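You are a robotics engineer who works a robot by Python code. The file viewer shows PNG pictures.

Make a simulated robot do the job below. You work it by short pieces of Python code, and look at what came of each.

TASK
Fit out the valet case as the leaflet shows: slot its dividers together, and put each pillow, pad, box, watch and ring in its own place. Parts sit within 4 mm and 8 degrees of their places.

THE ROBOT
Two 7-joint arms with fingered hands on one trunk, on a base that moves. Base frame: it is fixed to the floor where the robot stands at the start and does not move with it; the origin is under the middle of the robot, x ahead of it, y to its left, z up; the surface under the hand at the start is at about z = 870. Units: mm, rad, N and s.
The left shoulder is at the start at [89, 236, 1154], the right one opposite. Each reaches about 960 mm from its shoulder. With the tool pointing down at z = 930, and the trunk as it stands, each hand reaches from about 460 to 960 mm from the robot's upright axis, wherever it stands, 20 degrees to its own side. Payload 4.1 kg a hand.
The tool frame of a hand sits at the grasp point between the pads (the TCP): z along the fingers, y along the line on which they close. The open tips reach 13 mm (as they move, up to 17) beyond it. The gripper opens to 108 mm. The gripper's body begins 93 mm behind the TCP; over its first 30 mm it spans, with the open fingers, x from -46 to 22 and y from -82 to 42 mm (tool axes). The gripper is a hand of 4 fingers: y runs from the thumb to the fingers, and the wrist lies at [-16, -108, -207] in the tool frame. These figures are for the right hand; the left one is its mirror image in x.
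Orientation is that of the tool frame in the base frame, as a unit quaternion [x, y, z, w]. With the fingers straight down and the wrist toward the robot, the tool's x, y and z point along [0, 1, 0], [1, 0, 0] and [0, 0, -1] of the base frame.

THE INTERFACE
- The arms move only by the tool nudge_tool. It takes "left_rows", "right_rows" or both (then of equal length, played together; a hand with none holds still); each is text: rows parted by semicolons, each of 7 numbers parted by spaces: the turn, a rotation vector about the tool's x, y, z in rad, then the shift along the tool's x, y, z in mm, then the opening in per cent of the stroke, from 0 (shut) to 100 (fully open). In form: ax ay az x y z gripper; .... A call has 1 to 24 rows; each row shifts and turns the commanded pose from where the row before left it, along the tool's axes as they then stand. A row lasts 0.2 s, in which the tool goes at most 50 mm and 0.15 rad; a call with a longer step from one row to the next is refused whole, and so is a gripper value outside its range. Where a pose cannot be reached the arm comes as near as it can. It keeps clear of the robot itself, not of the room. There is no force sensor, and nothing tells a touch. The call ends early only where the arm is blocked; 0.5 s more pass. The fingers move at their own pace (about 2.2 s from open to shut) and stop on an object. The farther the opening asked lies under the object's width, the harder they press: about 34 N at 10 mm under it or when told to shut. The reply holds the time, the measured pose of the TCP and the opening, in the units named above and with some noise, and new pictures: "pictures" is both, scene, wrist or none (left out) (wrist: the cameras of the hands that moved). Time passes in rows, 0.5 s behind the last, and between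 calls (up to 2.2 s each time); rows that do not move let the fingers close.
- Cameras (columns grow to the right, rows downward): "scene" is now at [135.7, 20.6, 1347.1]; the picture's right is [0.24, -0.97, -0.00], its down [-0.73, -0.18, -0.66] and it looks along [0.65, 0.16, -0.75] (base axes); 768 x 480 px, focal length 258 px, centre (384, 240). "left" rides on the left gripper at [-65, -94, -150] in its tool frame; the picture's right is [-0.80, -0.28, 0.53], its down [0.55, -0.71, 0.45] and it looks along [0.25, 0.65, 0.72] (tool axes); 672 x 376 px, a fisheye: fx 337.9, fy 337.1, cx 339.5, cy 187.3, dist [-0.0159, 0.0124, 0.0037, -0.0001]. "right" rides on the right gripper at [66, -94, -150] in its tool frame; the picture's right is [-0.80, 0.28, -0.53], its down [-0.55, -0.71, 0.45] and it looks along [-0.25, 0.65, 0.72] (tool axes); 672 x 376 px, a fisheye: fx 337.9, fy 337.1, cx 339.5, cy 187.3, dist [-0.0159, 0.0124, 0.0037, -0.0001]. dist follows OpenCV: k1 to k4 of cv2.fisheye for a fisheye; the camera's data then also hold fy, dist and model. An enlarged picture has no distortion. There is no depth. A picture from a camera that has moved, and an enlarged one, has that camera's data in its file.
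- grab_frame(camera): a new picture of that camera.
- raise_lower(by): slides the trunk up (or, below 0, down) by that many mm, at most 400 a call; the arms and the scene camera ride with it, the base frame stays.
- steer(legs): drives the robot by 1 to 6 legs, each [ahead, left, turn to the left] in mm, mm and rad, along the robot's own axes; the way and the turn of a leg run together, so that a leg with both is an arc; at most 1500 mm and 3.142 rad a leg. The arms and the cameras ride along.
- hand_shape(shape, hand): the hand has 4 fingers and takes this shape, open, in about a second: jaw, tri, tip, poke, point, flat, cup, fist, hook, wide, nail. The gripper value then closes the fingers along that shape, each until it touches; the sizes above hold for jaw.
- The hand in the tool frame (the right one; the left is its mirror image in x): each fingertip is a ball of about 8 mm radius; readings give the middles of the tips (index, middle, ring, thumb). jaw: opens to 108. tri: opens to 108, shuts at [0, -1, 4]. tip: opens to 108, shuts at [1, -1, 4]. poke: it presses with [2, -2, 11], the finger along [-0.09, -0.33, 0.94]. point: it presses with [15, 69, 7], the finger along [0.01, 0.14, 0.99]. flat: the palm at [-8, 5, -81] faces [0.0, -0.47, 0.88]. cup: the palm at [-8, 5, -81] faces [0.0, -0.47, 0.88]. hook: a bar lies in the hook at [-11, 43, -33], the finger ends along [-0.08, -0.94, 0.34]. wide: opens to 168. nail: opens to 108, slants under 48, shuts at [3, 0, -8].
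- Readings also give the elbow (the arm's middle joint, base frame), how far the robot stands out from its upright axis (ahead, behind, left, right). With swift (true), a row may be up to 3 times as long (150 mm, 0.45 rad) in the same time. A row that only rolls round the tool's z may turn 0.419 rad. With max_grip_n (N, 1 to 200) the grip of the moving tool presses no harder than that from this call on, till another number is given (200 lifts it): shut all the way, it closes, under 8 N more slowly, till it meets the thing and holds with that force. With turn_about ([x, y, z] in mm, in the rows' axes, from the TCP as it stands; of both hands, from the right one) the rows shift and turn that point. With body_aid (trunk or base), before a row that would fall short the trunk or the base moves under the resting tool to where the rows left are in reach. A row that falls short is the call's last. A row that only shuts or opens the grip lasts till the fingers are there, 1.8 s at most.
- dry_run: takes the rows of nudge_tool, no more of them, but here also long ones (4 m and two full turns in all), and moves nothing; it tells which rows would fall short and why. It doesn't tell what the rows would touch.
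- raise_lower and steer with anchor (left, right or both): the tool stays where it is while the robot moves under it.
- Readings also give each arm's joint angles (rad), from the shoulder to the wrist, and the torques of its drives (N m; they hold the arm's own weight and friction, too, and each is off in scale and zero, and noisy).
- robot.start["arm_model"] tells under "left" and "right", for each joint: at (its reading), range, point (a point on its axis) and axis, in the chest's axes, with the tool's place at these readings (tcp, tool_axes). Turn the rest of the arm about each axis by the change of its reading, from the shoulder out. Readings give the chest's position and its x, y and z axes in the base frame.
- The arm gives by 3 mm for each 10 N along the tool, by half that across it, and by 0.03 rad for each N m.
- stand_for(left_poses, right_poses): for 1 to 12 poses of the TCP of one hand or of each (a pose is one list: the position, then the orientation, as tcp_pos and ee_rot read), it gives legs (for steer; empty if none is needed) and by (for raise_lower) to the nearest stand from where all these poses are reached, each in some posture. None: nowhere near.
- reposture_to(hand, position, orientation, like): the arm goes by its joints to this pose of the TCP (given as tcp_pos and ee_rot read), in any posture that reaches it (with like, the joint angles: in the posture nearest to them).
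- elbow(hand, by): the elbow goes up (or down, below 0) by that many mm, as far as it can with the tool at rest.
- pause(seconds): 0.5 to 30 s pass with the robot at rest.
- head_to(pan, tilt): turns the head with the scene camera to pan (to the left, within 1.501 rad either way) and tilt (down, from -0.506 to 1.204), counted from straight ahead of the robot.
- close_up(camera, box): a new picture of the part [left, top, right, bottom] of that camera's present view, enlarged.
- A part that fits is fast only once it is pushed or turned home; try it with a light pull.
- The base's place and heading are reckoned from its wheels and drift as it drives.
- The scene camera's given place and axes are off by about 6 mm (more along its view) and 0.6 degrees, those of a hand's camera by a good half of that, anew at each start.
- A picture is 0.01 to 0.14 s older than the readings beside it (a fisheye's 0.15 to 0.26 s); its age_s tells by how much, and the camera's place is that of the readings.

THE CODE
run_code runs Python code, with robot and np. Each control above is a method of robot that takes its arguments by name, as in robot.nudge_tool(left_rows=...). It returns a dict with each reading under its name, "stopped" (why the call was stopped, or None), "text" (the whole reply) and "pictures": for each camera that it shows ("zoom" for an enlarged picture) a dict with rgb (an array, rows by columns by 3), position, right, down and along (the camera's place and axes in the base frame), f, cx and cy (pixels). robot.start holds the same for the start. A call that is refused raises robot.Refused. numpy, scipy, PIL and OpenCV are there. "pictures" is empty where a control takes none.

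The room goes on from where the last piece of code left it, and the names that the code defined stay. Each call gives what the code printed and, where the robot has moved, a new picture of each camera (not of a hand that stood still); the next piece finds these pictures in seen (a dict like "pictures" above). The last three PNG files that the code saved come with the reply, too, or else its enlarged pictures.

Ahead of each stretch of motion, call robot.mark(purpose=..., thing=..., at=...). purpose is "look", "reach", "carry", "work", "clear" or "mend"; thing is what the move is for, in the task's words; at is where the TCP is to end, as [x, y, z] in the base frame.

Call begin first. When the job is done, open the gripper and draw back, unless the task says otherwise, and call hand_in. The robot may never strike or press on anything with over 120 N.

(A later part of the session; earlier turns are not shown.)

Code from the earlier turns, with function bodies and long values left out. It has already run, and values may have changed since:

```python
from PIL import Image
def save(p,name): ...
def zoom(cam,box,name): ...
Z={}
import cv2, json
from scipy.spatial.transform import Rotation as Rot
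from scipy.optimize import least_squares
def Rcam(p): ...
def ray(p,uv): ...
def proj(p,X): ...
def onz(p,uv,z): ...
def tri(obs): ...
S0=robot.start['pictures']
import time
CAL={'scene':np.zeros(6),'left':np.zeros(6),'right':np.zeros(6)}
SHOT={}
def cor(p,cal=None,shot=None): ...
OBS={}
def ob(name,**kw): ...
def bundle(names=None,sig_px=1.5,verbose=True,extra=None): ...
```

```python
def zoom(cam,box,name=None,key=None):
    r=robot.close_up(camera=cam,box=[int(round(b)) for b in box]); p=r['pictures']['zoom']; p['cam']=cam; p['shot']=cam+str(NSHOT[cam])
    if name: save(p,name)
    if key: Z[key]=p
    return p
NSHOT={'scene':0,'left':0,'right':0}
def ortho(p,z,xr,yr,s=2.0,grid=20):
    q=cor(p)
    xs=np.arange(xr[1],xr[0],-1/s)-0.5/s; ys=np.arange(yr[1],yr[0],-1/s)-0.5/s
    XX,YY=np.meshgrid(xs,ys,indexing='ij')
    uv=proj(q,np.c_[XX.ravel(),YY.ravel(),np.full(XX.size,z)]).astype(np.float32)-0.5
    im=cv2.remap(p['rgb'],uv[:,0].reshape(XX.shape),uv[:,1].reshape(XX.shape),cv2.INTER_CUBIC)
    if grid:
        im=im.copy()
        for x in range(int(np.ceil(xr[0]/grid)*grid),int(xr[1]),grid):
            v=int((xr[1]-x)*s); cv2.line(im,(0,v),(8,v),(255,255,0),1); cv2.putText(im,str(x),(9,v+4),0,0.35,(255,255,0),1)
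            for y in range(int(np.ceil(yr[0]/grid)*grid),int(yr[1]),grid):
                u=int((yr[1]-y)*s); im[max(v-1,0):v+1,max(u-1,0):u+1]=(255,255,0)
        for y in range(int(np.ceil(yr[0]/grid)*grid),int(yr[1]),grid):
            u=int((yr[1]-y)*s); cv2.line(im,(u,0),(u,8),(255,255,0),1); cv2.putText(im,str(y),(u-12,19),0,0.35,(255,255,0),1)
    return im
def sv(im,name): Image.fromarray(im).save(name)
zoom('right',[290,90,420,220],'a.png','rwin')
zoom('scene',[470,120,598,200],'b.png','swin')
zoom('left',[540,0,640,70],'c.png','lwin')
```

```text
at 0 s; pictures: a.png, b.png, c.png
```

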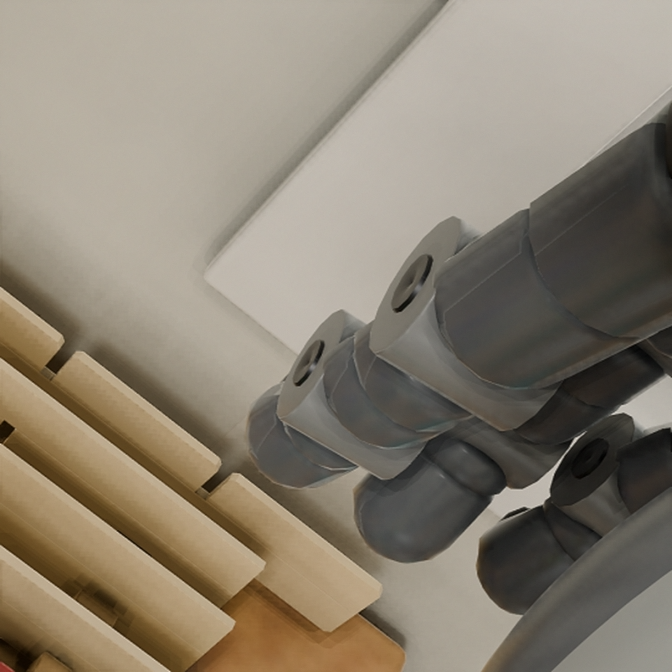

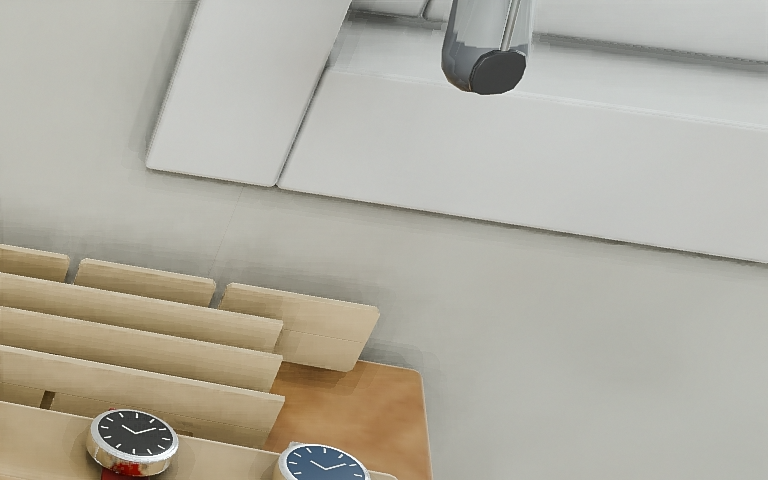

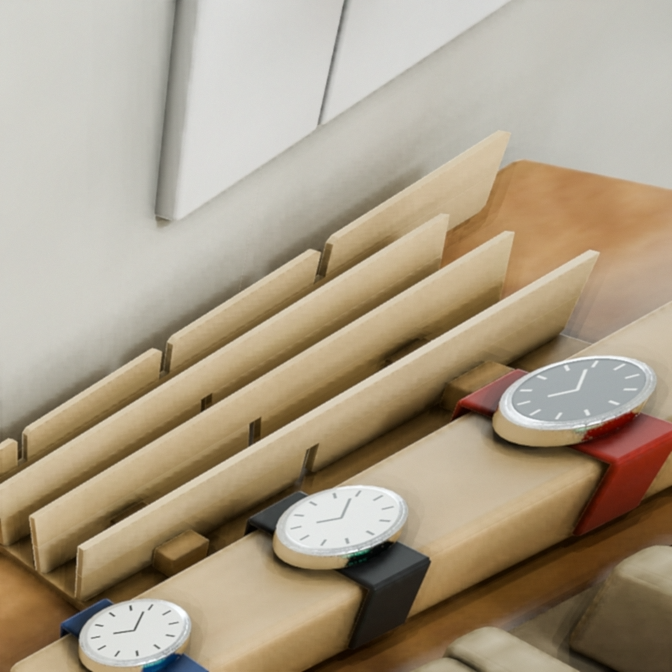

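```python
OBS['win']={}
ob('win',rwin=(205,273),swin=(146,167),lwin=(175,220))
ob('win2',swin=(277,186),lwin=(319,126))
OBS['s1R']={};OBS['s2R']={};OBS['s3R']={};OBS['s1L']={}
ob('s1R',div=(615,278),rdiv=(486,562),lwin=(595,251))
ob('s2R',div=(613,237),rwin=(235,622),lwin=(511,232))
ob('s3R',div=(613,202),rwin=(265,565),lwin=(445,214))
ob('s1L',div=(181,199),rdiv=(81,261),lwin=(80,546))
ob('s2L',lwin=(33,517))
ob('n3',div=(551,162),rwin=(226,467),lwin=(323,243))
ob('n2',div=(405,138),rwin=(70,345),lwin=(163,346))
ob('n1',div=(265,114),rdiv=(254,184),lwin=(19,434))
ob('LR',div=(710,188),rwin=(384,588),lwin=(508,129))
ob('LL',div=(126,90),rdiv=(112,72))
ob('dcorner',swin=(421,371),lwin=(517,160),rwin=(406,648))
ob('wblack',lwin=(342,521)); ob('wred',lwin=(577,392)); del OBS['wblack']['l2'],OBS['wred']['l2']
def extra(Pn,cal,sh):
    r=[]
    for grp in (['wblue','wblack','wred','wwhite'],['s1L','s1R','s2L','s2R','s3L','s3R'],['peg1f','peg1n','peg2f','peg2n'],['cFR','cNR','cNL'],['g1','g2'],['n1','n2','n3','LR','LL']):
        z=np.array([Pn[n][2] for n in grp]); r+=list((z-z.mean())/0.3)
    return np.array(r)
P=bundle(extra=extra)
q=cor(Z['lwin']); print('wall corner',onz(q,(156,216),P['win'][2]))
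```

```text
scene [-1.7  1.1 -3.8] [0.3, 0.09, -0.14]
left [ 0.1 -0.2 -5.5] [0.02, 0.08, 0.25]
right [-0.5 -0.8  6.9] [-0.04, -0.16, -0.34]
fa_TL [771.8 193.4 955.9] {'s1': [1.0, 0.3], 'l1': [-0.5, -0.3], 'r1': [-0.9, -0.0]}
fa_TR [764.3 103.4 956.2] {'s1': [-0.5, 0.3], 'l1': [-0.2, -0.9], 'r1': [-0.3, 0.7]}
fa_BR [733.4 105.4 899.1] {'s1': [0.5, 0.5], 'l1': [-0.0, -0.2], 'r1': [-0.5, -0.7]}
fa_BL [739.3 195.7 901.2] {'s1': [-0.1, -0.5], 'l1': [-0.4, -0.1], 'r1': [-0.2, 1.2]}
grid1 [792.5 196.7 993.2] {'s1': [-0.3, 0.4], 'l1': [0.4, 0.0], 'r1': [0.4, -0.7]}
cFR [672.4 173.5 916.6] {'s1': [-0.5, -0.2], 'l1': [0.6, -0.3], 'r1': [-0.1, -0.5]}
cNR [452.5 200.1 916.7] {'caseS': [-0.5, 1.3], 'l3': [-0.1, -0.7]}
cNL [490.2 508.5 916.7] {'caseS': [-0.2, -0.2], 'caseL': [0.3, -0.0]}
peg1f [564.4 121.4 920.3] {'p1': [-0.3, 0.3], 'l3': [0.6, 0.7], 'r1': [0.5, -1.0]}
peg1n [520.5 125.1 920.3] {'p1': [-0.1, -0.2], 'l3': [-0.4, 1.0], 'r1': [0.6, 0.4]}
peg2f [547.8 -66.4 920.2] {'p1': [0.1, -0.8], 'r2': [-0.3, 0.8]}
peg2n [503.9 -62.4 920.3] {'p1': [-0.2, -0.4], 'r2': [0.2, 0.6]}
g1 [459.3  98.8 875.8] {'p1': [-0.2, -0.9], 'l3': [0.1, 1.6], 'r2': [1.1, -0.0]}
g2 [462.4  49.5 875.8] {'p1': [0.4, 0.3], 'r2': [-0.4, -0.5]}
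wblue [737.7  29.7 923. ] {'div': [0.3, 0.3], 'l1': [0.5, 1.2], 'rwatch': [0.7, -1.5]}
wblack [730.7 -48.  923. ] {'div': [-1.2, 0.6], 'rwatch': [0.1, 0.6], 'lwin': [-0.2, -1.3]}
wred [ 724.3 -125.6  922.9] {'div': [-0.4, -0.3], 'rwatch': [0.3, -0.3], 'lwin': [0.4, 0.1]}
wwhite [ 718.  -203.5  923. ] {'div': [0.8, 0.2], 'l2': [-0.6, -0.3], 'rwatch': [-1.0, -0.1]}
win [ 909.9 -130.   949. ] {'rwin': [-0.2, 1.0], 'swin': [0.4, -1.8], 'lwin': [-0.3, 0.6]}
s1L [802.5   0.6 909.6] {'div': [0.3, -0.2], 'rdiv': [0.3, -0.3], 'lwin': [0.2, 0.9]}
s1R [ 785.  -199.   909.7] {'div': [0.5, 0.2], 'rdiv': [-0.2, 0.0], 'lwin': [-0.2, 0.2]}
s2L [835.3  -1.6 909.6] {'div': [0.1, -0.4], 'rdiv': [-0.5, 0.3], 'lwin': [-0.1, -0.6]}
s2R [ 818.6 -200.9  909.6] {'div': [-0.0, -0.5], 'rwin': [-0.1, 1.3], 'lwin': [-0.8, -0.4]}
s3L [865.8  -4.6 909.6] {'div': [0.7, -0.3], 'rdiv': [-0.6, -0.1]}
s3R [ 848.2 -203.7  909.6] {'div': [0.2, 0.1], 'rwin': [-0.0, -0.7], 'lwin': [0.5, 0.3]}
win2 [ 904.2 -191.6  948.9] {'swin': [0.0, -0.0], 'lwin': [0.0, 0.0]}
n3 [ 876.3 -176.7  910. ] {'div': [0.2, 0.5], 'rwin': [0.7, -0.4], 'lwin': [0.1, 1.2]}
n2 [ 882.3 -105.9  909.8] {'div': [-0.1, 0.2], 'rwin': [-0.9, -0.8], 'lwin': [0.7, -1.8]}
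n1 [888.6 -35.7 909.8] {'div': [0.5, 0.4], 'rdiv': [-0.6, -1.2], 'lwin': [0.6, -0.3]}
LR [ 870.2 -250.8  910. ] {'div': [0.3, 0.9], 'rwin': [-0.1, 0.4], 'lwin': [-0.8, -0.3]}
LL [895.2  37.6 909.9] {'div': [-0.7, 0.3], 'rdiv': [0.5, 0.1]}
dcorner [ 890.2 -290.1  865.8] {'swin': [-1.9, -0.2], 'lwin': [-0.4, -0.4], 'rwin': [1.1, 1.2]}
wall corner [ 921.  -130.3  949. ]
at 0 s; pictures: none, as the robot has not moved
```

```python
zoom('left',[330,170,620,376],None,'caseL2')
sv(ortho(Z['caseL2'],916.7,(440,730),(160,560),2.4),'a.png')
zoom('right',[10,130,260,376],None,'rparts')
sv(ortho(Z['rparts'],900,(430,720),(-140,190),2.8),'b.png')
zoom('right',[180,200,356,376],'c.png','rparts2')
for n,o in dict(dip=[(Z['hand'],(170,278)),(Z['rwin'],(310,363))],pip=[(Z['hand'],(192,222)),(Z['rwin'],(413,282))],tip=[(Z['hand'],(173,314)),(Z['rwin'],(293,441))],tip2=[(Z['hand'],(211,317)),(Z['rwin'],(404,513))]).items():
    X,e=tri([(cor(p),uv) for p,uv in o]); Rt=Rot.from_quat(robot.start['right_ee_rot']).as_matrix()
    print(n,Rt.T@(X-robot.start['right_tcp_pos']),e)
```

```text
dip [ 18.   59.3 -10.5] [0.2, 0.2]
pip [ 18.9  52.5 -35.1] [0.1, 0.1]
tip [10.1 63.1  6. ] [0.1, 0.1]
tip2 [-8.1 64.1  6.2] [0.3, 0.3]
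at 0 s; pictures: a.png, b.png, c.png
```

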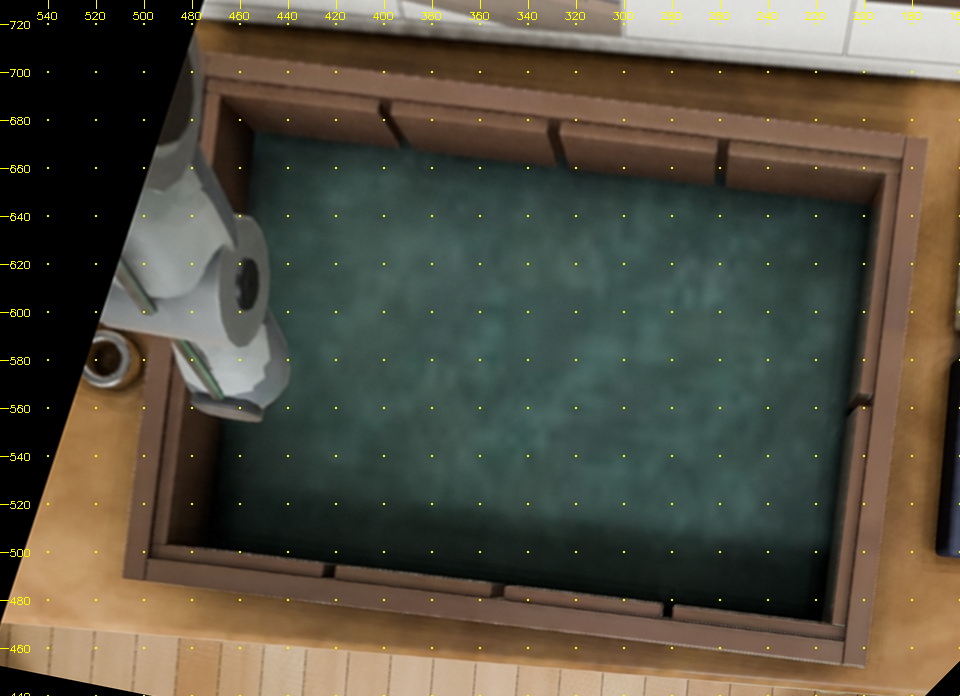

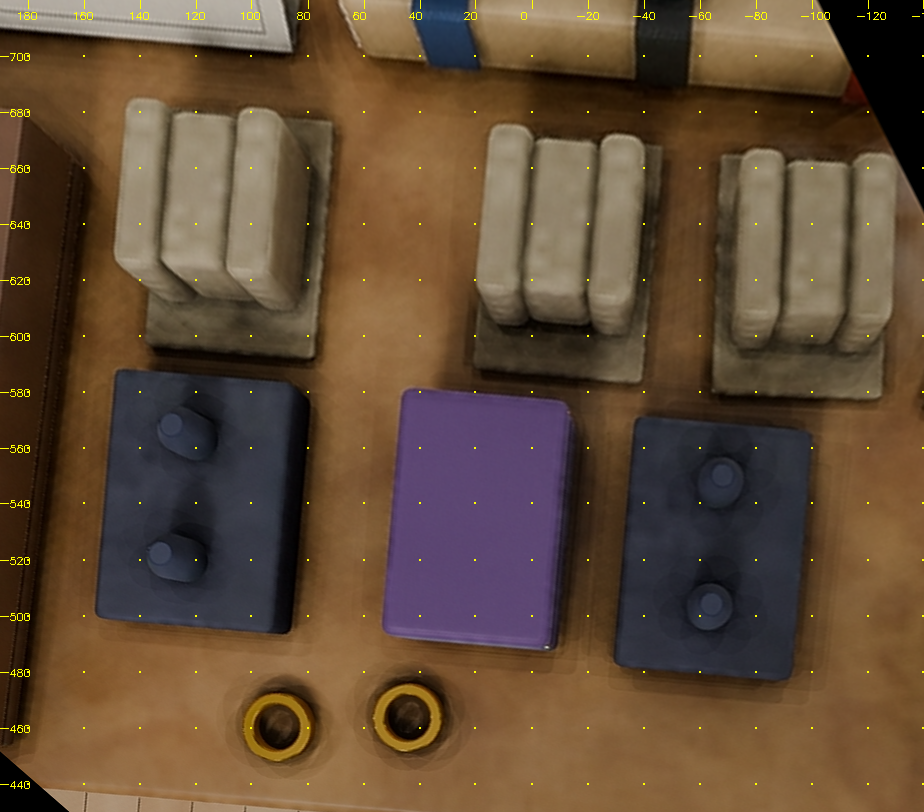

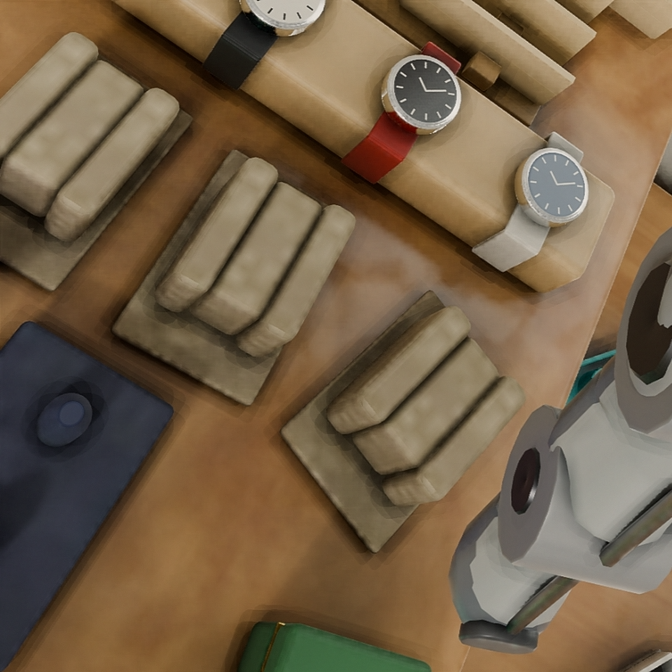

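```python
def T(**kw): 
    X,e=tri([(cor(Z[k]),uv) for k,uv in kw.items()]); return X,e
def vert(key,uv,xy):
    o,d=ray(cor(Z[key]),uv); t=((np.array(xy[:2])-o[:2])@d[:2])/(d[:2]@d[:2]); return o+t*d
print('pad1 top', T(p1=(184,159),r2=(349,116),l3=(152,196)),T(p1=(124,283),r2=(192,220),l3=(282,347)),T(p1=(298,183),r2=(433,168),l3=(275,149)))
X=T(p1=(124,283),r2=(192,220),l3=(282,347))[0]; print('pad bottom',vert('p1',(127,315),X))
print('purple top',T(p1=(388,181),r2=(484,195),l3=(397,92)),T(p1=(501,203),r2=(552,236),l3=(534,37)))
print('pillow1 plate',T(r1=(579,456),p1=(347,90)),T(r1=(452,563),p1=(308,192),l3=(243,144)),T(r1=(343,497),l3=(132,188)))
print('pillow1 top',T(r1=(472,381),p1=(255,30),l1=(403,290)),T(r1=(538,424),p1=(322,45),l1=(508,238)))
print('pillow1 mid top far',T(r1=(505,408),p1=(286,42),l1=(458,269)))
print('floor far right',T(s1=(381,424),l1=(297,441),r1=(313,352)))
print('liner far right',T(s1=(417,374),l1=(291,405),r1=(337,341)))
print('silver',onz(cor(Z['caseS']),(125,184),876),onz(cor(Z['caseS']),(196,124),876),onz(cor(Z['caseL']),(23,433),876))
print('leaflet top right',T(**{'0scene':(430,77.5),'l2':(107,427)}))
print('base front',onz(cor(S0['scene']),(375,412),200),onz(cor(S0['scene']),(375,412),300), T(**{'0scene':(372,411),'l3':(343,605)}))
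print('dresser front',onz(cor(Z['r2']),(0,312),868),onz(cor(Z['r2']),(672,615),868))
zoom('scene',[70,20,300,230],'a.png','pile')
zoom('left',[120,250,340,376],'b.png','lpile')
zoom('scene',[290,270,560,480],'c.png','sbase')
```

```text
pad1 top (array([589.8, 150.6, 893.2]), [0.4, 0.3, 0.6]) (array([501.3, 158.5, 891.4]), [0.6, 1.0, 1.0]) (array([583.8,  87.5, 893.9]), [1.5, 1.7, 0.5])
pad bottom [501.5 158.1 865.9]
purple top (array([576.8,  42. , 915.6]), [1.2, 0.4, 1.2]) (array([572.5, -12.7, 915.8]), [0.3, 0.3, 0.2])
pillow1 plate (array([687.9,  78.6, 872.8]), [0.2, 0.2]) (array([599.1,  86.2, 872.7]), [0.6, 1.6, 1.4]) (array([604.8, 148.6, 870. ]), [0.6, 0.6])
pillow1 top (array([674. , 131.9, 919.2]), [1.3, 1.4, 1.1]) (array([671.8,  93.2, 917.7]), [1.1, 1.4, 1.3])
pillow1 mid top far (array([671.5, 112.5, 916. ]), [0.3, 1.4, 1.5])
floor far right (array([649.1, 199.6, 898.9]), [7.3, 5.8, 4.5])
liner far right (array([657.6, 189.9, 916.6]), [0.6, 0.2, 0.7])
silver [592.9 549.3 876. ] [664.2 538.8 876. ] [591.6 541.  876. ]
leaflet top right (array([ 864. ,   82.1, 1132.9]), [0.8, 0.8])
base front [274.2  94.  200. ] [261.8  87.7 300. ] (array([284.6, 111.8, 118.9]), [0.0, 0.0])
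dresser front [435.6 190.7 868. ] [ 401.3 -226.3  868. ]
at 0 s; pictures: a.png, b.png, c.png
```

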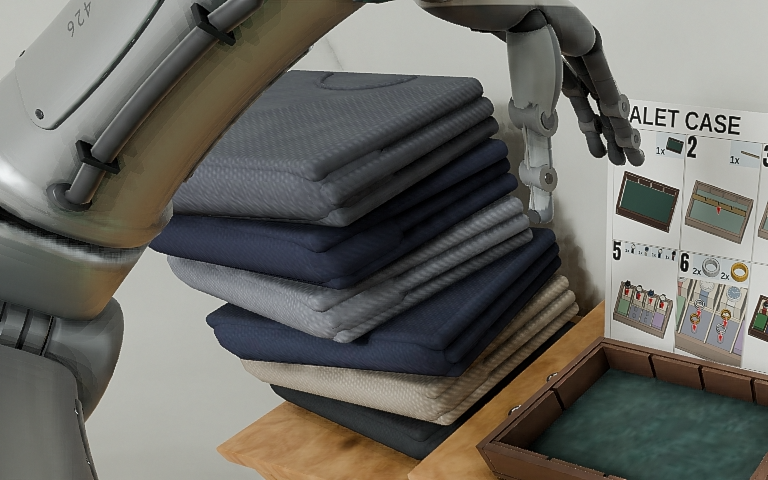

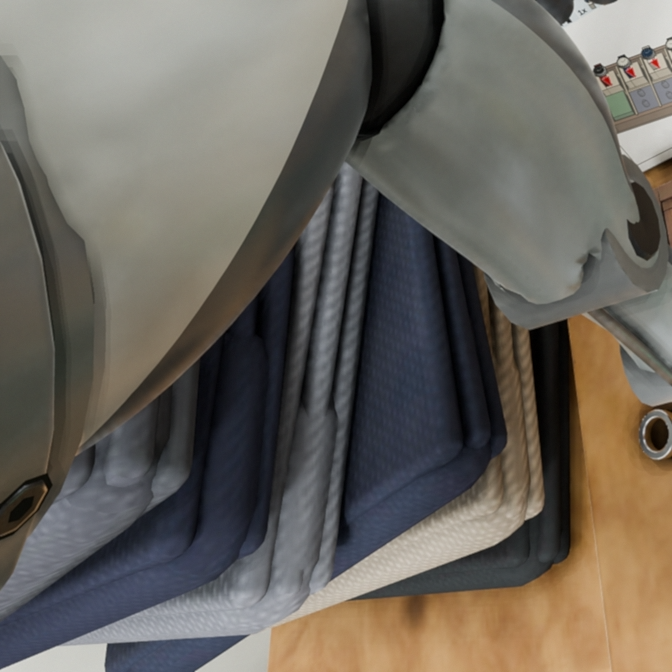

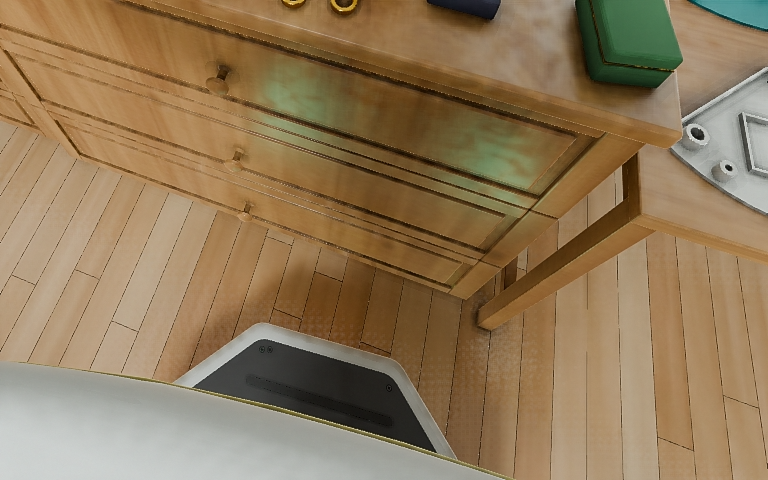

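```python
print('pile',T(pile=(447,352),lpile=(458,450)),T(pile=(312,172),lpile=(140,478)),T(pile=(443,408),lpile=(530,510)))
AM=robot.start['arm_model']
def rodr(a,t):
    K=np.array([[0,-a[2],a[1]],[a[2],0,-a[0]],[-a[1],a[0],0]]); return np.eye(3)+np.sin(t)*K+(1-np.cos(t))*K@K
def fk(side,q):
    m=AM[side]; R=np.eye(3); t=np.zeros(3); pts=[];axs=[]
    for i in range(7):
        a=np.array(m['axis'][i]); a=a/np.linalg.norm(a); p=np.array(m['point'][i])
        pts.append(R@p+t); axs.append(R@a)
        Ri=rodr(a,q[i]-m['at'][i]); t=t+R@(p-Ri@p); R=R@Ri
    return R@np.array(m['tcp'])+t, R@np.array(m['tool_axes']).T, np.array(pts), np.array(axs)
def ori(yaw,tilt=0,roll=0):
    R0=np.array([[0,1,0],[1,0,0],[0,0,-1.]]).T
    return Rot.from_euler('z',yaw,degrees=True).as_matrix()@Rot.from_euler('y',-tilt,degrees=True).as_matrix()@Rot.from_euler('x',roll,degrees=True).as_matrix()@R0
def ik(side,pos,Rw,q0,chest=(5,0,1142.8),head=0,it=60):
    Rz=Rot.from_euler('z',head).as_matrix(); p=Rz.T@(np.array(pos)-chest); Rt=Rz.T@Rw
    rg=np.array(AM[side]['range']); q=np.array(q0,float); mid=rg.mean(1); half=(rg[:,1]-rg[:,0])/2
    for k in range(it):
        x,R,pts,axs=fk(side,q)
        e=np.r_[(p-x)/300,Rot.from_matrix(Rt@R.T).as_rotvec()]
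        J=np.r_[np.cross(axs,x-pts).T/300,axs.T]
        Ji=J.T@np.linalg.inv(J@J.T+1e-3*np.eye(6))
        g=-((q-mid)/half)**5*0.3*(k<it-10)
        dq=Ji@e+(np.eye(7)-Ji@J)@g
        q=np.clip(q+dq*min(1,0.3/(np.abs(dq).max()+1e-9)),rg[:,0],rg[:,1])
    x,R,pts,axs=fk(side,q)
    return q,np.linalg.norm(p-x),np.minimum(q-rg[:,0],rg[:,1]-q),Rz@pts[3]+chest
qL0=np.array(robot.start['left_joint angles']); qR0=np.array(robot.start['right_joint angles'])
print(ori(0,10))
TG=dict(long=((884,-90,901),ori(-5,10)),longup=((870,-90,980),ori(-5,10)),longpl=((583,355,908),ori(-7)),s3=((855,-130,901),ori(-5)),sp1=((545,275,908),ori(-97)),sp3=((560,415,908),ori(-97)),
 pil4=((610,-190,910),ori(-15)),green=((470,-225,910),ori(5)),greenup=((470,-225,1000),ori(5)),gold1=((459,99,875),ori(-45)),gold2=((462,50,875),ori(-45)),front4=((522,240,920),ori(-7)),front1=((548,450,920),ori(-7)),wwhite=((718,-203,905),ori(-5)),sil=((664,535,875),ori(0)))
np.set_printoptions(precision=2,suppress=True,linewidth=200)
for st in [(0,0,0,0),(60,0,0,0),(60,-80,0,0),(40,-150,0,0),(60,-60,-0.2,0),(40,0,-0.25,0)]:
    print(st)
    for n,(p,Rw) in TG.items():
        q,e,m,el=ik('left',p,Rw,qL0,(5+st[0],st[1],1142.8+st[3]),st[2])
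        print('  ',n,'err %.1f'%e,'min margin %.2f j%d'%(m.min(),m.argmin()+1),q,el.round(0))
```

```text
369.  477. 1051.]
   front4 err 0.0 min margin 0.00 j4 [ 0.85  1.33 -1.02  2.51  0.73 -1.31  1.34] [ 264.  575. 1118.]
   front1 err 0.0 min margin 0.32 j4 [ 0.19  1.54 -0.3   2.19  1.08 -0.96  0.71] [ 129.  618. 1131.]
   wwhite err 0.0 min margin 0.50 j2 [ 1.55  0.1  -1.43  1.17  0.91 -1.26  1.43] [ 461.  130. 1129.]
   sil err 0.0 min margin 0.83 j4 [ 0.53  1.31 -0.54  1.68  1.1  -0.97  0.48] [ 215.  590. 1072.]
(60, 0, 0, 0)
   long err 0.0 min margin 0.62 j2 [ 1.34  0.22 -1.23  1.09  0.58 -1.12  1.22] [ 524.  199. 1071.]
   longup err 0.0 min margin 0.72 j2 [ 1.47  0.31 -1.26  1.23  0.72 -1.22  1.26] [ 535.  217. 1130.]
   longpl err 0.0 min margin 0.11 j4 [ 0.37  1.48 -0.54  2.4   0.85 -1.1   1.01] [ 221.  612. 1113.]
   s3 err 0.0 min margin 0.54 j2 [ 1.47  0.14 -1.32  0.98  0.88 -1.17  1.18] [ 524.  155. 1108.]
   sp1 err 0.0 min margin 0.36 j4 [ 0.66  1.31 -0.55  2.15  1.96 -1.27 -0.83] [ 299.  585. 1095.]
   sp3 err 0.0 min margin 0.56 j6 [ 0.53  1.42 -0.42  1.85  2.11 -1.44 -1.2 ] [ 256.  603. 1116.]
   pil4 err 0.0 min margin 0.63 j6 [ 1.62  0.29 -1.56  1.86  0.87 -1.38  1.79] [ 534.  191. 1173.]
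   green err 0.0 min margin 0.44 j2 [ 1.97  0.04 -1.65  1.99  1.22 -1.51  2.51] [ 485.   65. 1267.]
   greenup err 0.0 min margin 0.50 j4 [ 2.19  0.14 -1.57  2.01  1.43 -1.44  2.43] [ 452.   78. 1356.]
   gold1 err 95.4 min margin 0.00 j4 [ 0.77  1.07 -1.17  2.51  0.57 -1.31  0.99] [ 360.  531. 1029.]
   gold2 err 68.5 min margin 0.00 j4 [ 0.97  0.93 -1.35  2.51  0.52 -1.35  1.16] [ 422.  480. 1040.]
   front4 err 79.6 min margin 0.00 j4 [ 0.67  1.38 -0.89  2.51  0.68 -1.4   1.38] [ 286.  591. 1105.]
   front1 err 0.0 min margin 0.18 j4 [-0.23  1.57  0.06  2.33  1.05 -0.93  0.74] [ 131.  622. 1143.]
   wwhite err 0.0 min margin 0.57 j2 [ 1.58  0.17 -1.5   1.44  0.91 -1.34  1.64] [ 528.  153. 1147.]
   sil err 0.0 min margin 0.64 j4 [ 0.3   1.42 -0.41  1.87  1.08 -0.93  0.56] [ 218.  610. 1089.]
(60, -80, 0, 0)
   long err 0.0 min margin 0.80 j2 [ 1.24  0.39 -1.16  1.28  0.55 -1.15  1.16] [ 519.  194. 1056.]
   longup err 0.0 min margin 0.78 j6 [ 1.39  0.49 -1.22  1.41  0.71 -1.23  1.22] [ 529.  212. 1122.]
   longpl err 0.0 min margin 0.24 j4 [ 0.08  1.55 -0.26  2.28  1.   -0.94  0.79] [ 172.  540. 1133.]
   s3 err 0.0 min margin 0.75 j2 [ 1.38  0.35 -1.27  1.23  0.83 -1.21  1.18] [ 531.  160. 1099.]
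   sp1 err 0.0 min margin 0.49 j4 [ 0.53  1.4  -0.42  2.02  2.06 -1.36 -1.04] [ 261.  520. 1107.]
   sp3 err 0.0 min margin 0.46 j6 [ 0.52  1.47 -0.43  1.64  2.16 -1.55 -1.41] [ 247.  527. 1130.]
   pil4 err 0.0 min margin 0.45 j4 [ 1.54  0.48 -1.55  2.06  0.81 -1.4   1.77] [ 534.  192. 1165.]
   green err 0.0 min margin 0.27 j4 [ 1.89  0.21 -1.69  2.24  1.13 -1.57  2.57] [ 511.   53. 1264.]
   greenup err 0.0 min margin 0.25 j4 [ 2.13  0.32 -1.6   2.26  1.36 -1.46  2.5 ] [ 474.   66. 1363.]
   gold1 err 105.5 min margin 0.00 j4 [ 0.41  1.27 -0.77  2.51  0.74 -1.16  0.71] [ 254.  508. 1038.]
   gold2 err 99.7 min margin 0.00 j4 [ 0.64  1.15 -1.02  2.51  0.63 -1.26  0.88] [ 320.  477. 1028.]
   front4 err 47.3 min margin 0.00 j4 [ 0.27  1.55 -0.5   2.51  0.77 -1.16  1.18] [ 200.  537. 1133.]
   front1 err 0.0 min margin 0.35 j4 [-0.29  1.4   0.28  2.16  1.22 -1.05  0.38] [ 106.  537. 1086.]
   wwhite err 0.0 min margin 0.65 j6 [ 1.51  0.37 -1.49  1.67  0.86 -1.36  1.65] [ 536.  155. 1146.]
   sil err 0.0 min margin 0.85 j4 [ 0.27  1.41 -0.31  1.66  1.25 -0.91  0.28] [ 213.  530. 1086.]
(40, -150, 0, 0)
   long err 0.0 min margin 0.89 j2 [ 1.19  0.49 -1.08  1.29  0.57 -1.1   1.04] [ 490.  164. 1048.]
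   longup err 0.0 min margin 0.82 j6 [ 1.33  0.59 -1.14  1.42  0.72 -1.18  1.1 ] [ 499.  185. 1111.]
   longpl err 0.0 min margin 0.43 j4 [ 0.02  1.54 -0.15  2.09  1.17 -0.9   0.53] [ 145.  471. 1128.]
   s3 err 0.0 min margin 0.82 j6 [ 1.32  0.45 -1.21  1.26  0.83 -1.18  1.07] [ 506.  136. 1090.]
   sp1 err 0.0 min margin 0.55 j6 [ 0.55  1.42 -0.43  1.81  2.12 -1.46 -1.23] [ 239.  452. 1117.]
   sp3 err 0.0 min margin 0.35 j6 [ 0.7   1.45 -0.61  1.34  2.18 -1.66 -1.61] [ 255.  448. 1140.]
   pil4 err 0.0 min margin 0.37 j4 [ 1.43  0.65 -1.49  2.14  0.76 -1.38  1.65] [ 499.  194. 1148.]
   green err 0.0 min margin 0.12 j4 [ 1.79  0.4  -1.72  2.39  1.02 -1.62  2.52] [ 507.   63. 1247.]
   greenup err 0.0 min margin 0.10 j4 [ 2.04  0.51 -1.63  2.41  1.27 -1.49  2.46] [ 470.   73. 1353.]
   gold1 err 56.5 min margin 0.00 j4 [ 0.19  1.38 -0.47  2.51  0.96 -1.01  0.47] [ 180.  459. 1066.]
   gold2 err 69.6 min margin 0.00 j4 [ 0.4   1.28 -0.7   2.51  0.83 -1.11  0.63] [ 231.  441. 1043.]
   front4 err 0.0 min margin 0.06 j4 [ 0.01  1.65 -0.25  2.46  0.89 -0.94  1.  ] [ 142.  471. 1166.]
   front1 err 0.0 min margin 0.58 j4 [-0.22  1.41  0.26  1.93  1.36 -1.04  0.15] [ 101.  468. 1089.]
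   wwhite err 0.0 min margin 0.67 j6 [ 1.44  0.52 -1.44  1.75  0.82 -1.34  1.56] [ 509.  149. 1134.]
   sil err 0.0 min margin 1.03 j6 [ 0.4   1.33 -0.3   1.36  1.37 -0.98 -0.02] [ 228.  449. 1073.]
(60, -60, -0.2, 0)
   long err 0.0 min margin 0.76 j6 [ 1.14  0.65 -1.12  1.5   0.52 -1.25  1.27] [ 558.  223. 1052.]
   longup err 0.0 min margin 0.71 j6 [ 1.32  0.76 -1.22  1.62  0.7  -1.3   1.35] [ 569.  238. 1130.]
   longpl err 0.0 min margin 0.14 j4 [-0.45  1.26  0.39  2.38  0.98 -1.19  0.66] [ 176.  533. 1048.]
   s3 err 0.0 min margin 0.73 j6 [ 1.3   0.62 -1.27  1.46  0.81 -1.28  1.32] [ 574.  190. 1102.]
   sp1 err 0.0 min margin 0.38 j4 [-0.1   1.48  0.17  2.13  2.08 -1.32 -1.02] [ 267.  533. 1113.]
   sp3 err 0.0 min margin 0.47 j6 [-0.24  1.51  0.3   1.76  2.17 -1.53 -1.38] [ 247.  538. 1127.]
   pil4 err 0.0 min margin 0.33 j4 [ 1.5   0.66 -1.57  2.18  0.8  -1.47  1.89] [ 579.  184. 1172.]
   green err 0.0 min margin 0.20 j4 [ 1.87  0.33 -1.73  2.32  1.18 -1.6   2.69] [ 545.   27. 1272.]
   greenup err 0.0 min margin 0.18 j4 [ 2.13  0.44 -1.66  2.34  1.42 -1.48  2.61] [ 504.   45. 1376.]
   gold1 err 171.5 min margin 0.00 j4 [ 0.01  1.61 -0.58  2.51  0.51 -0.94  0.96] [ 280.  531. 1141.]
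   gold2 err 162.6 min margin 0.00 j4 [ 0.27  1.3  -0.76  2.51  0.53 -1.29  0.94] [ 335.  495. 1036.]
   front4 err 88.5 min margin 0.00 j4 [-0.61  1.56  0.28  2.51  0.71 -1.13  1.23] [ 202.  544. 1153.]
   front1 err 0.0 min margin 0.25 j4 [-0.52  1.06  0.71  2.26  1.17 -1.33  0.28] [126. 514. 999.]
   wwhite err 0.0 min margin 0.59 j6 [ 1.47  0.59 -1.51  1.83  0.85 -1.42  1.77] [ 580.  161. 1155.]
   sil err 0.0 min margin 0.74 j4 [-0.28  1.26  0.35  1.78  1.16 -1.07  0.24] [ 216.  528. 1039.]
(40, 0, -0.25, 0)
   long err 0.0 min margin 0.77 j6 [ 1.18  0.56 -1.11  1.35  0.52 -1.24  1.27] [ 556.  221. 1053.]
   longup err 0.0 min margin 0.70 j6 [ 1.35  0.67 -1.22  1.47  0.7  -1.3   1.34] [ 568.  237. 1127.]
   longpl err 0.0 min margin 0.08 j4 [-0.45  1.39  0.27  2.43  0.87 -1.14  0.9 ] [ 207.  593. 1088.]
   s3 err 0.0 min margin 0.73 j6 [ 1.33  0.51 -1.25  1.28  0.81 -1.27  1.28] [ 565.  185. 1098.]
   sp1 err 0.0 min margin 0.32 j4 [-0.    1.47  0.07  2.2   2.02 -1.25 -0.87] [ 292.  576. 1108.]
   sp3 err 0.0 min margin 0.54 j6 [-0.24  1.48  0.33  1.87  2.13 -1.47 -1.24] [ 253.  588. 1116.]
   pil4 err 0.0 min margin 0.48 j4 [ 1.53  0.58 -1.56  2.03  0.84 -1.45  1.87] [ 570.  186. 1173.]
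   green err 0.0 min margin 0.37 j4 [ 1.89  0.28 -1.72  2.14  1.23 -1.57  2.62] [ 521.   44. 1270.]
   greenup err 0.0 min margin 0.36 j4 [ 2.13  0.38 -1.68  2.16  1.45 -1.46  2.53] [ 485.   60. 1367.]
   gold1 err 151.4 min margin 0.00 j4 [ 0.28  1.33 -0.76  2.51  0.53 -1.27  0.98] [ 342.  543. 1046.]
   gold2 err 126.2 min margin 0.00 j4 [ 0.57  1.17 -1.02  2.51  0.48 -1.41  1.11] [ 413.  488. 1022.]
   front4 err 99.9 min margin 0.00 j4 [-0.5   1.88  0.04  2.51  0.55 -1.02  1.64] [ 278.  566. 1251.]
   front1 err 0.0 min margin 0.15 j4 [-0.53  1.08  0.65  2.37  1.08 -1.33  0.46] [ 136.  573. 1006.]
   wwhite err 0.0 min margin 0.60 j6 [ 1.49  0.5  -1.49  1.65  0.88 -1.41  1.74] [ 568.  160. 1150.]
   sil err 0.0 min margin 0.62 j4 [-0.31  1.26  0.33  1.89  1.06 -1.08  0.41] [ 217.  581. 1037.]
at 0 s; pictures: none, as the robot has not moved
```

```python
print('pile',T(pile=(447,352),lpile=(458,450)),T(pile=(312,172),lpile=(140,478)),T(pile=(443,408),lpile=(530,510)))
TG['gold1']=((459,99,875),ori(-70)); TG['gold2']=((462,50,875),ori(-70))
TG['purple']=((533,20,910),ori(-5)); TG['pad1']=((545,123,910),ori(-5)); TG['pad1up']=((545,123,990),ori(-5)); TG['front4up']=((522,240,990),ori(-7))
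import itertools
t0=time.time(); out=[]
for st in itertools.product([0,30,60],[-80,-150,-220],[0,-0.09],[0,120,200,280]):
    ms={}
    for n in ['long','longpl','sp3','green','gold1','gold2','front4','front4up','pad1','pad1up','purple']:
        p,Rw=TG[n]; q,e,m,el=ik('left',p,Rw,qL0,(5+st[0],st[1],1142.8+st[3]),st[2],it=30)
        ms[n]=m.min() if e<1 else -e/100
    w=sorted(ms,key=ms.get)[:3]; out.append((ms[w[0]],st,[(k,round(ms[k],2)) for k in w]))
out.sort(key=lambda a:-a[0])
for o in out[:16]: print(o[1],o[2])
print(time.time()-t0)
```

```text
pile (array([619.72, 641.66, 928.91]), [4.5, 4.5]) (array([ 596.65,  630.54, 1134.1 ]), [10.4, 10.4]) (array([586.24, 653.65, 863.62]), [0.0, 0.0])
(30, -150, -0.09, 280) [('pad1up', np.float64(0.29)), ('green', np.float64(0.31)), ('front4up', np.float64(0.35))]
(30, -80, -0.09, 280) [('long', np.float64(0.27)), ('front4up', np.float64(0.27)), ('pad1up', np.float64(0.28))]
(60, -150, 0, 280) [('pad1up', np.float64(0.26)), ('green', np.float64(0.29)), ('front4up', np.float64(0.31))]
(60, -80, 0, 280) [('front4up', np.float64(0.24)), ('pad1up', np.float64(0.26)), ('long', np.float64(0.28))]
(60, -150, -0.09, 280) [('pad1up', np.float64(0.23)), ('green', np.float64(0.27)), ('front4up', np.float64(0.29))]
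(0, -150, 0, 200) [('green', np.float64(0.22)), ('pad1up', np.float64(0.25)), ('front4up', np.float64(0.29))]
(60, -80, -0.09, 280) [('pad1up', np.float64(0.21)), ('front4up', np.float64(0.22)), ('green', np.float64(0.24))]
(0, -80, -0.09, 200) [('front4up', np.float64(0.18)), ('pad1up', np.float64(0.18)), ('green', np.float64(0.2))]
(0, -150, -0.09, 200) [('green', np.float64(0.17)), ('pad1up', np.float64(0.2)), ('front4up', np.float64(0.26))]
(30, -150, 0, 200) [('green', np.float64(0.15)), ('pad1up', np.float64(0.17)), ('front4up', np.float64(0.22))]
(0, -220, 0, 120) [('sp3', np.float64(0.15)), ('green', np.float64(0.18)), ('pad1up', np.float64(0.19))]
(30, -80, 0, 200) [('front4up', np.float64(0.14)), ('pad1up', np.float64(0.16)), ('green', np.float64(0.19))]
(30, -220, -0.09, 200) [('green', np.float64(0.14)), ('pad1up', np.float64(0.18)), ('purple', np.float64(0.25))]
(0, -220, -0.09, 120) [('green', np.float64(0.13)), ('pad1up', np.float64(0.15)), ('purple', np.float64(0.15))]
(0, -150, 0, 120) [('pad1up', np.float64(0.13)), ('front4up', np.float64(0.19)), ('green', np.float64(0.21))]
(60, -220, 0, 200) [('green', np.float64(0.11)), ('pad1up', np.float64(0.15)), ('purple', np.float64(0.23))]
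15.169304609298706
at 0 s; pictures: none, as the robot has not moved
```

```python
def camrel(side):
    p=S0[side]; Rt=Rot.from_quat(robot.start[side+'_ee_rot']).as_matrix()
    return Rt.T@(p['position']-np.array(robot.start[side+'_tcp_pos'])), Rcam(p)@Rt
CR={s:camrel(s) for s in ['left','right']}
def simcam(side,pos,Rw):
    p={k:v for k,v in S0[side].items() if k!='rgb'}; p['position']=np.array(pos)+Rw@CR[side][0]; p['right'],p['down'],p['along']=CR[side][1]@Rw.T; return p
KP=np.array([[452,200,917],[490,508,917],[710,480,917],[672,173,917],[582,340,1000],[895,38,910],[870,-250,910],[900,-100,1020],[440,-250,900],[459,99,875],[718,-203,923]])
for st in [(0,-150,0,200),(10,-150,0,220),(15,-140,0,230)]:
    print(st,{n:round(float((lambda r:r[2].min() if r[1]<1 else -r[1]/100)(ik('left',p,Rw,qL0,(5+st[0],st[1],1142.8+st[3]),st[2]))),2) for n,(p,Rw) in TG.items()})
CH=(15,-150,1362.8)
res=[]
for yaw in [20,30,40,50]:
  for tilt in [0,15,30]:
    for roll in [0,15,30]:
      for pos in [(690,-520,1170),(740,-520,1130)]:
        Rw=ori(yaw,tilt,roll); p=simcam('right',pos,Rw); uv=proj(p,KP)
        m=min(uv[:,0].min(),uv[:,1].min(),376-uv[:,1].max(),310-uv[:,0].max())
        if m>0:
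            q,e,mg,el=ik('right',pos,Rw,qR0,CH); res.append((m,yaw,tilt,roll,pos,p['position'].round(0),round(e,1),mg.min().round(2),el.round(0)))
for r in sorted(res,key=lambda a:-a[0])[:14]: print(r)
```

```text
(0, -150, 0, 200) {'long': 0.41, 'longup': 0.71, 'longpl': 0.77, 's3': 0.32, 'sp1': 0.65, 'sp3': 0.41, 'pil4': 0.73, 'green': 0.21, 'greenup': 0.29, 'gold1': 0.39, 'gold2': 0.37, 'front4': 0.42, 'front1': 0.87, 'wwhite': 0.64, 'sil': 0.72, 'purple': 0.38, 'pad1': 0.41, 'pad1up': 0.24, 'front4up': 0.29}
(10, -150, 0, 220) {'long': 0.42, 'longup': 0.7, 'longpl': 0.78, 's3': 0.36, 'sp1': 0.67, 'sp3': 0.42, 'pil4': 0.74, 'green': 0.22, 'greenup': 0.25, 'gold1': 0.41, 'gold2': 0.39, 'front4': 0.44, 'front1': 0.88, 'wwhite': 0.63, 'sil': 0.7, 'purple': 0.4, 'pad1': 0.43, 'pad1up': 0.25, 'front4up': 0.3}
(15, -140, 0, 230) {'long': 0.37, 'longup': 0.68, 'longpl': 0.77, 's3': 0.32, 'sp1': 0.69, 'sp3': 0.45, 'pil4': 0.74, 'green': 0.24, 'greenup': 0.24, 'gold1': 0.41, 'gold2': 0.4, 'front4': 0.44, 'front1': 0.86, 'wwhite': 0.6, 'sil': 0.77, 'purple': 0.42, 'pad1': 0.44, 'pad1up': 0.26, 'front4up': 0.3}
(np.float64(26.550521547612448), 30, 15, 30, (690, -520, 1170), array([ 585., -601., 1303.]), np.float64(29.7), np.float64(0.0), array([ 324., -642., 1192.]))
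(np.float64(23.72887140504423), 30, 0, 30, (740, -520, 1130), array([ 669., -582., 1293.]), np.float64(33.5), np.float64(0.0), array([ 393., -611., 1269.]))
(np.float64(18.37392225828239), 40, 15, 30, (740, -520, 1130), array([ 651., -618., 1263.]), np.float64(53.3), np.float64(0.0), array([ 431., -563., 1290.]))
(np.float64(16.221584333221585), 40, 15, 15, (690, -520, 1170), array([ 573., -585., 1302.]), np.float64(36.0), np.float64(0.0), array([ 322., -655., 1211.]))
(np.float64(14.41039814256402), 50, 30, 15, (690, -520, 1170), array([ 567., -627., 1264.]), np.float64(51.7), np.float64(0.0), array([ 349., -615., 1191.]))
(np.float64(13.425695617325232), 30, 30, 30, (690, -520, 1170), array([ 559., -616., 1265.]), np.float64(38.0), np.float64(0.0), array([ 317., -611., 1148.]))
(np.float64(12.165070503750655), 30, 0, 30, (690, -520, 1170), array([ 619., -582., 1333.]), np.float64(23.7), np.float64(0.0), array([ 344., -653., 1244.]))
(np.float64(11.883683141142853), 40, 30, 30, (690, -520, 1170), array([ 578., -637., 1265.]), np.float64(46.0), np.float64(0.0), array([ 353., -607., 1187.]))
(np.float64(11.336545033319567), 30, 15, 30, (740, -520, 1130), array([ 635., -601., 1263.]), np.float64(39.3), np.float64(0.0), array([ 369., -613., 1220.]))
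(np.float64(9.633725600805349), 50, 15, 15, (740, -520, 1130), array([ 637., -604., 1262.]), np.float64(59.6), np.float64(0.0), array([ 416., -586., 1286.]))
(np.float64(6.778167550692217), 20, 0, 30, (690, -520, 1170), array([ 609., -568., 1333.]), np.float64(14.7), np.float64(0.0), array([ 316., -673., 1235.]))
(np.float64(5.653492787777282), 50, 15, 15, (690, -520, 1170), array([ 587., -604., 1302.]), np.float64(45.1), np.float64(0.0), array([ 354., -636., 1230.]))
(np.float64(4.983574441736437), 40, 0, 30, (740, -520, 1130), array([ 681., -593., 1293.]), np.float64(46.6), np.float64(0.0), array([ 441., -552., 1310.]))
(np.float64(2.8319578193643338), 50, 30, 30, (740, -520, 1130), array([ 650., -655., 1225.]), np.float64(59.4), np.float64(0.0), array([ 408., -597., 1283.]))
at 0 s; pictures: none, as the robot has not moved
```

```python
def ik_best(side,pos,Rw,q0,chest,n=6):
    rs=[ik(side,pos,Rw,q0,chest,it=100)]
    return rs[0]
for yaw,tilt,roll,pos in [(30,15,30,(690,-520,1170)),(20,0,30,(690,-520,1170)),(10,0,35,(690,-520,1170)),(0,0,40,(690,-520,1170)),(40,15,15,(690,-520,1170)),(40,15,15,(620,-520,1170))]:
    Rw=ori(yaw,tilt,roll); q,e,mg,el=ik('right',pos,Rw,qR0,CH,it=150); print(yaw,tilt,roll,q,round(e,1),mg,el)
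    p=simcam('right',pos,Rw); print(proj(p,KP).round(0).tolist())
```

```text
30 15 30 [ 0.66  0.81  0.07  1.02 -1.53  1.45 -3.  ] 29.7 [1.81 1.21 2.5  0.98 1.34 0.55 0.  ] [ 323.79 -641.28 1191.63]
[[35.0, 179.0], [47.0, 130.0], [110.0, 114.0], [117.0, 156.0], [71.0, 113.0], [219.0, 155.0], [283.0, 225.0], [252.0, 133.0], [53.0, 338.0], [45.0, 216.0], [194.0, 238.0]]
20 0 30 [ 0.71  0.97 -0.2   1.11 -1.52  1.37 -3.  ] 14.7 [1.86 1.37 2.37 1.08 1.34 0.64 0.  ] [ 316.32 -672.69 1235.04]
[[9.0, 187.0], [7.0, 129.0], [67.0, 92.0], [84.0, 137.0], [27.0, 107.0], [187.0, 110.0], [266.0, 174.0], [216.0, 86.0], [75.0, 348.0], [29.0, 221.0], [180.0, 209.0]]
10 0 35 [ 0.62  1.   -0.18  1.21 -1.5   1.25 -3.  ] 6.5 [1.77 1.4  2.39 1.17 1.36 0.76 0.  ] [ 292.25 -685.46 1225.56]
[[-4.0, 253.0], [-17.0, 195.0], [37.0, 148.0], [62.0, 190.0], [-1.0, 170.0], [159.0, 145.0], [248.0, 194.0], [184.0, 116.0], [93.0, 402.0], [23.0, 284.0], [171.0, 244.0]]
0 0 40 [ 0.54  1.05 -0.2   1.31 -1.48  1.08 -2.95] 0.0 [1.69 1.45 2.36 1.2  1.39 0.92 0.05] [ 265.28 -701.6  1225.13]
[[-6.0, 323.0], [-30.0, 267.0], [16.0, 211.0], [49.0, 249.0], [-18.0, 238.0], [137.0, 188.0], [234.0, 220.0], [157.0, 153.0], [119.0, 456.0], [26.0, 350.0], [167.0, 282.0]]
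40 15 15 [ 0.68  0.88 -0.04  1.09 -1.54  1.4  -3.  ] 36.0 [1.83 1.28 2.53 1.06 1.32 0.6  0.  ] [ 321.93 -654.92 1210.21]
[[36.0, 91.0], [60.0, 45.0], [127.0, 45.0], [124.0, 89.0], [89.0, 35.0], [224.0, 115.0], [271.0, 202.0], [264.0, 104.0], [16.0, 257.0], [37.0, 130.0], [180.0, 192.0]]
40 15 15 [ 0.48  0.9   0.11  1.39 -1.54  1.44 -3.  ] 30.8 [1.63 1.3  2.46 1.13 1.32 0.57 0.  ] [ 263.23 -675.99 1176.72]
[[64.0, 89.0], [82.0, 44.0], [148.0, 45.0], [151.0, 88.0], [114.0, 34.0], [251.0, 114.0], [303.0, 196.0], [294.0, 104.0], [60.0, 249.0], [67.0, 127.0], [219.0, 186.0]]
at 0 s; pictures: none, as the robot has not moved
```

```python
res=[]
for yaw in [15,25,35,45,55]:
  for tilt in [0,15,30]:
    for roll in [-15,0,10,20,30]:
      for pos in [(600,-470,1200),(600,-470,1280),(680,-470,1220),(560,-500,1130),(680,-450,1330)]:
        Rw=ori(yaw,tilt,roll); p=simcam('right',pos,Rw); uv=proj(p,KP)
        m=min(uv[:,0].min(),uv[:,1].min(),376-uv[:,1].max(),320-uv[:,0].max())
        if m>-5:
            q,e,mg,el=ik('right',pos,Rw,qR0,CH,it=50)
            if e<1 and mg.min()>0.05: res.append((round(float(m)),yaw,tilt,roll,pos,p['position'].round(0),round(float(mg.min()),2),int(mg.argmin())+1,el.round(0)))
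for r in sorted(res,key=lambda a:-a[0])[:14]: print(r)
```

```text
(9, 15, 0, 30, (600, -470, 1280), array([ 515., -511., 1443.]), 0.12, 7, array([ 256., -730., 1297.]))
(-1, 35, 30, 0, (560, -500, 1130), array([ 395., -535., 1213.]), 0.46, 5, array([ 176., -754., 1459.]))
at 0 s; pictures: none, as the robot has not moved
```

```python
KP=np.array([[452,200,917],[490,508,917],[710,480,917],[672,173,917],[582,340,980],[895,38,910],[870,-250,910],[900,-100,1020],[459,99,875],[718,-203,923]])
res=[]
for yaw in [25,32,40,48]:
  for tilt in [15,25,35,45]:
    for roll in [-10,0,10,18]:
      for pos in [(640,-450,1130),(640,-450,1230),(700,-450,1180)]:
        Rw=ori(yaw,tilt,roll); p=simcam('right',pos,Rw); uv=proj(p,KP)
        m=min(uv[:,0].min(),uv[:,1].min(),376-uv[:,1].max(),325-uv[:,0].max())
        if m>0:
            q,e,mg,el=ik('right',pos,Rw,qR0,CH,it=60)
            if e<1 and mg.min()>0.05: res.append((round(float(m)),yaw,tilt,roll,pos,p['position'].round(0),round(float(mg.min()),2),int(mg.argmin())+1,el.round(0)))
for r in sorted(res,key=lambda a:-a[0])[:14]: print(r)
```

```text
at 0 s; pictures: none, as the robot has not moved
```

```python
from scipy.optimize import minimize
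rgR=np.array(AM['right']['range'])
def park(q):
    x,Rw,pts,_=fk('right',q); x=x+CH; p=simcam('right',x,Rw); uv=proj(p,KP)
    return x,Rw,p,uv,pts+CH
def cost(q):
    x,Rw,p,uv,pts=park(q)
    pen=lambda a:np.sum(np.maximum(a,0)**2)
    c=pen(20-uv[:,0])+pen(20-uv[:,1])+pen(uv[:,1]-360)+pen(uv[:,0]-310)
    c+=pen(x[1]+440)*0.2+pen(x[0]-740)*0.2+pen(1080-x[2])*0.2+pen(pts[3][2]-1420)*0.05
    c+=pen(0.25-np.minimum(q-rgR[:,0],rgR[:,1]-q))*1e4
    c+=np.linalg.norm(p['position']-[582,340,917])*0.3+30*np.sum((q-qR0)**2)
    return c
for qi in [qR0,np.array([0.7,1,-0.2,1.2,-1.5,1.3,-2.7]),np.array([1.5,1.5,-1.5,1.7,-2.4,1.5,-2.5])]:
    s=minimize(cost,qi,method='BFGS'); x,Rw,p,uv,pts=park(s.x)
    print(round(s.fun),s.x,x,p['position'],pts[3],Rw[:,1],Rw[:,2],uv.round(0).tolist())
    qpark=s.x
```

```text
312 [ 0.95  1.11 -0.62  1.31 -1.42  1.66 -2.19] [ 615.23 -438.99 1214.89] [ 662.69 -468.42 1394.27] [ 338.66 -682.06 1317.58] [ 0.67 -0.17 -0.72] [-0.49  0.63 -0.6 ] [[80.0, 267.0], [20.0, 237.0], [20.0, 157.0], [79.0, 169.0], [24.0, 209.0], [128.0, 57.0], [254.0, 44.0], [143.0, 20.0], [120.0, 266.0], [220.0, 135.0]]
312 [ 0.95  1.11 -0.62  1.31 -1.42  1.66 -2.19] [ 615.23 -438.99 1214.89] [ 662.69 -468.42 1394.27] [ 338.66 -682.06 1317.58] [ 0.67 -0.17 -0.72] [-0.49  0.63 -0.6 ] [[80.0, 267.0], [20.0, 237.0], [20.0, 157.0], [79.0, 169.0], [24.0, 209.0], [128.0, 57.0], [254.0, 44.0], [143.0, 20.0], [120.0, 266.0], [220.0, 135.0]]
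312 [ 0.95  1.09 -0.64  1.27 -1.49  1.58 -1.92] [ 651.99 -439.09 1193.8 ] [ 698.84 -478.88 1371.34] [ 343.48 -677.2  1313.16] [ 0.54 -0.38 -0.75] [-0.31  0.74 -0.6 ] [[113.0, 360.0], [47.0, 347.0], [20.0, 272.0], [79.0, 268.0], [41.0, 323.0], [87.0, 146.0], [203.0, 95.0], [86.0, 110.0], [150.0, 347.0], [201.0, 199.0]]
at 0 s; pictures: none, as the robot has not moved
```

```python
LAST={}
def upd(r,show=True):
    LAST.update({k:v for k,v in r.items() if k!='pictures'})
    for c in NSHOT: NSHOT[c]+=1
    if show: print('t',r.get('t'),'stopped',r['stopped'],'L',r.get('left_tcp_pos'),r.get('left_ee_rot'),'w',r.get('left_grip_width'))
    return r
robot.mark(purpose='reach',thing='long divider',at=[884,-90,901])
r=upd(robot.raise_lower(by=220))
r=upd(robot.steer(legs=[[8,-150,0]]))
print(r['text'])
```

```text
t 3.2 stopped None L [585.3, 338.6, 1385.7] [0.706, 0.708, -0.002, -0.001] w 107.6
t 5.1 stopped None L [590.6, 190.2, 1387.1] [0.706, 0.708, -0.001, 0.0] w 107.6
t: 5.1
left_tcp_pos: [590.6, 190.2, 1387.1]
left_ee_rot: [0.706, 0.708, -0.001, 0.0]
left_grip_width: 107.6
left_shape: jaw
left_fingertips: [[-9.1, 60.9, 3.7], [10.2, 61.7, 4.1], [27.8, 62.5, 0.0], [7.6, -62.0, 1.4]]
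left_joint angles: [1.063, 1.307, -0.354, 2.149, 1.354, -1.761, 0.949]
left_joint torques: [16.47, 10.77, 6.67, -2.27, -1.08, 0.72, 0.11]
left_elbow: [298.0, 412.8, 1389.5]
right_tcp_pos: [575.2, -254.7, 1413.6]
right_ee_rot: [0.706, 0.708, -0.001, 0.0]
right_grip_width: 107.7
right_shape: jaw
right_fingertips: [[8.8, 60.9, 3.5], [-10.3, 62.1, 4.5], [-28.1, 61.8, 0.3], [-7.4, -60.7, 2.1]]
right_joint angles: [1.648, 0.951, -0.785, 1.784, -1.822, 1.836, -2.049]
right_joint torques: [22.02, 5.32, 8.06, -4.89, 0.28, -0.47, 0.21]
right_elbow: [419.0, -570.8, 1489.4]
trunk travel left (down, up): [-867.0, 73.0]
robot x, y, heading: [9.5, -147.2, 0.001]
stands out: [666.0, 289.0, 643.0, 502.0]
chest position: [12.6, -148.7, 1360.2]
chest axes: [[1.0, 0.003, -0.0041], [-0.003, 1.0, 0.0001], [0.0041, -0.0001, 1.0]]
head pan, tilt: [0.237, 0.84]
at 5 s; pictures: scene, right, left
```

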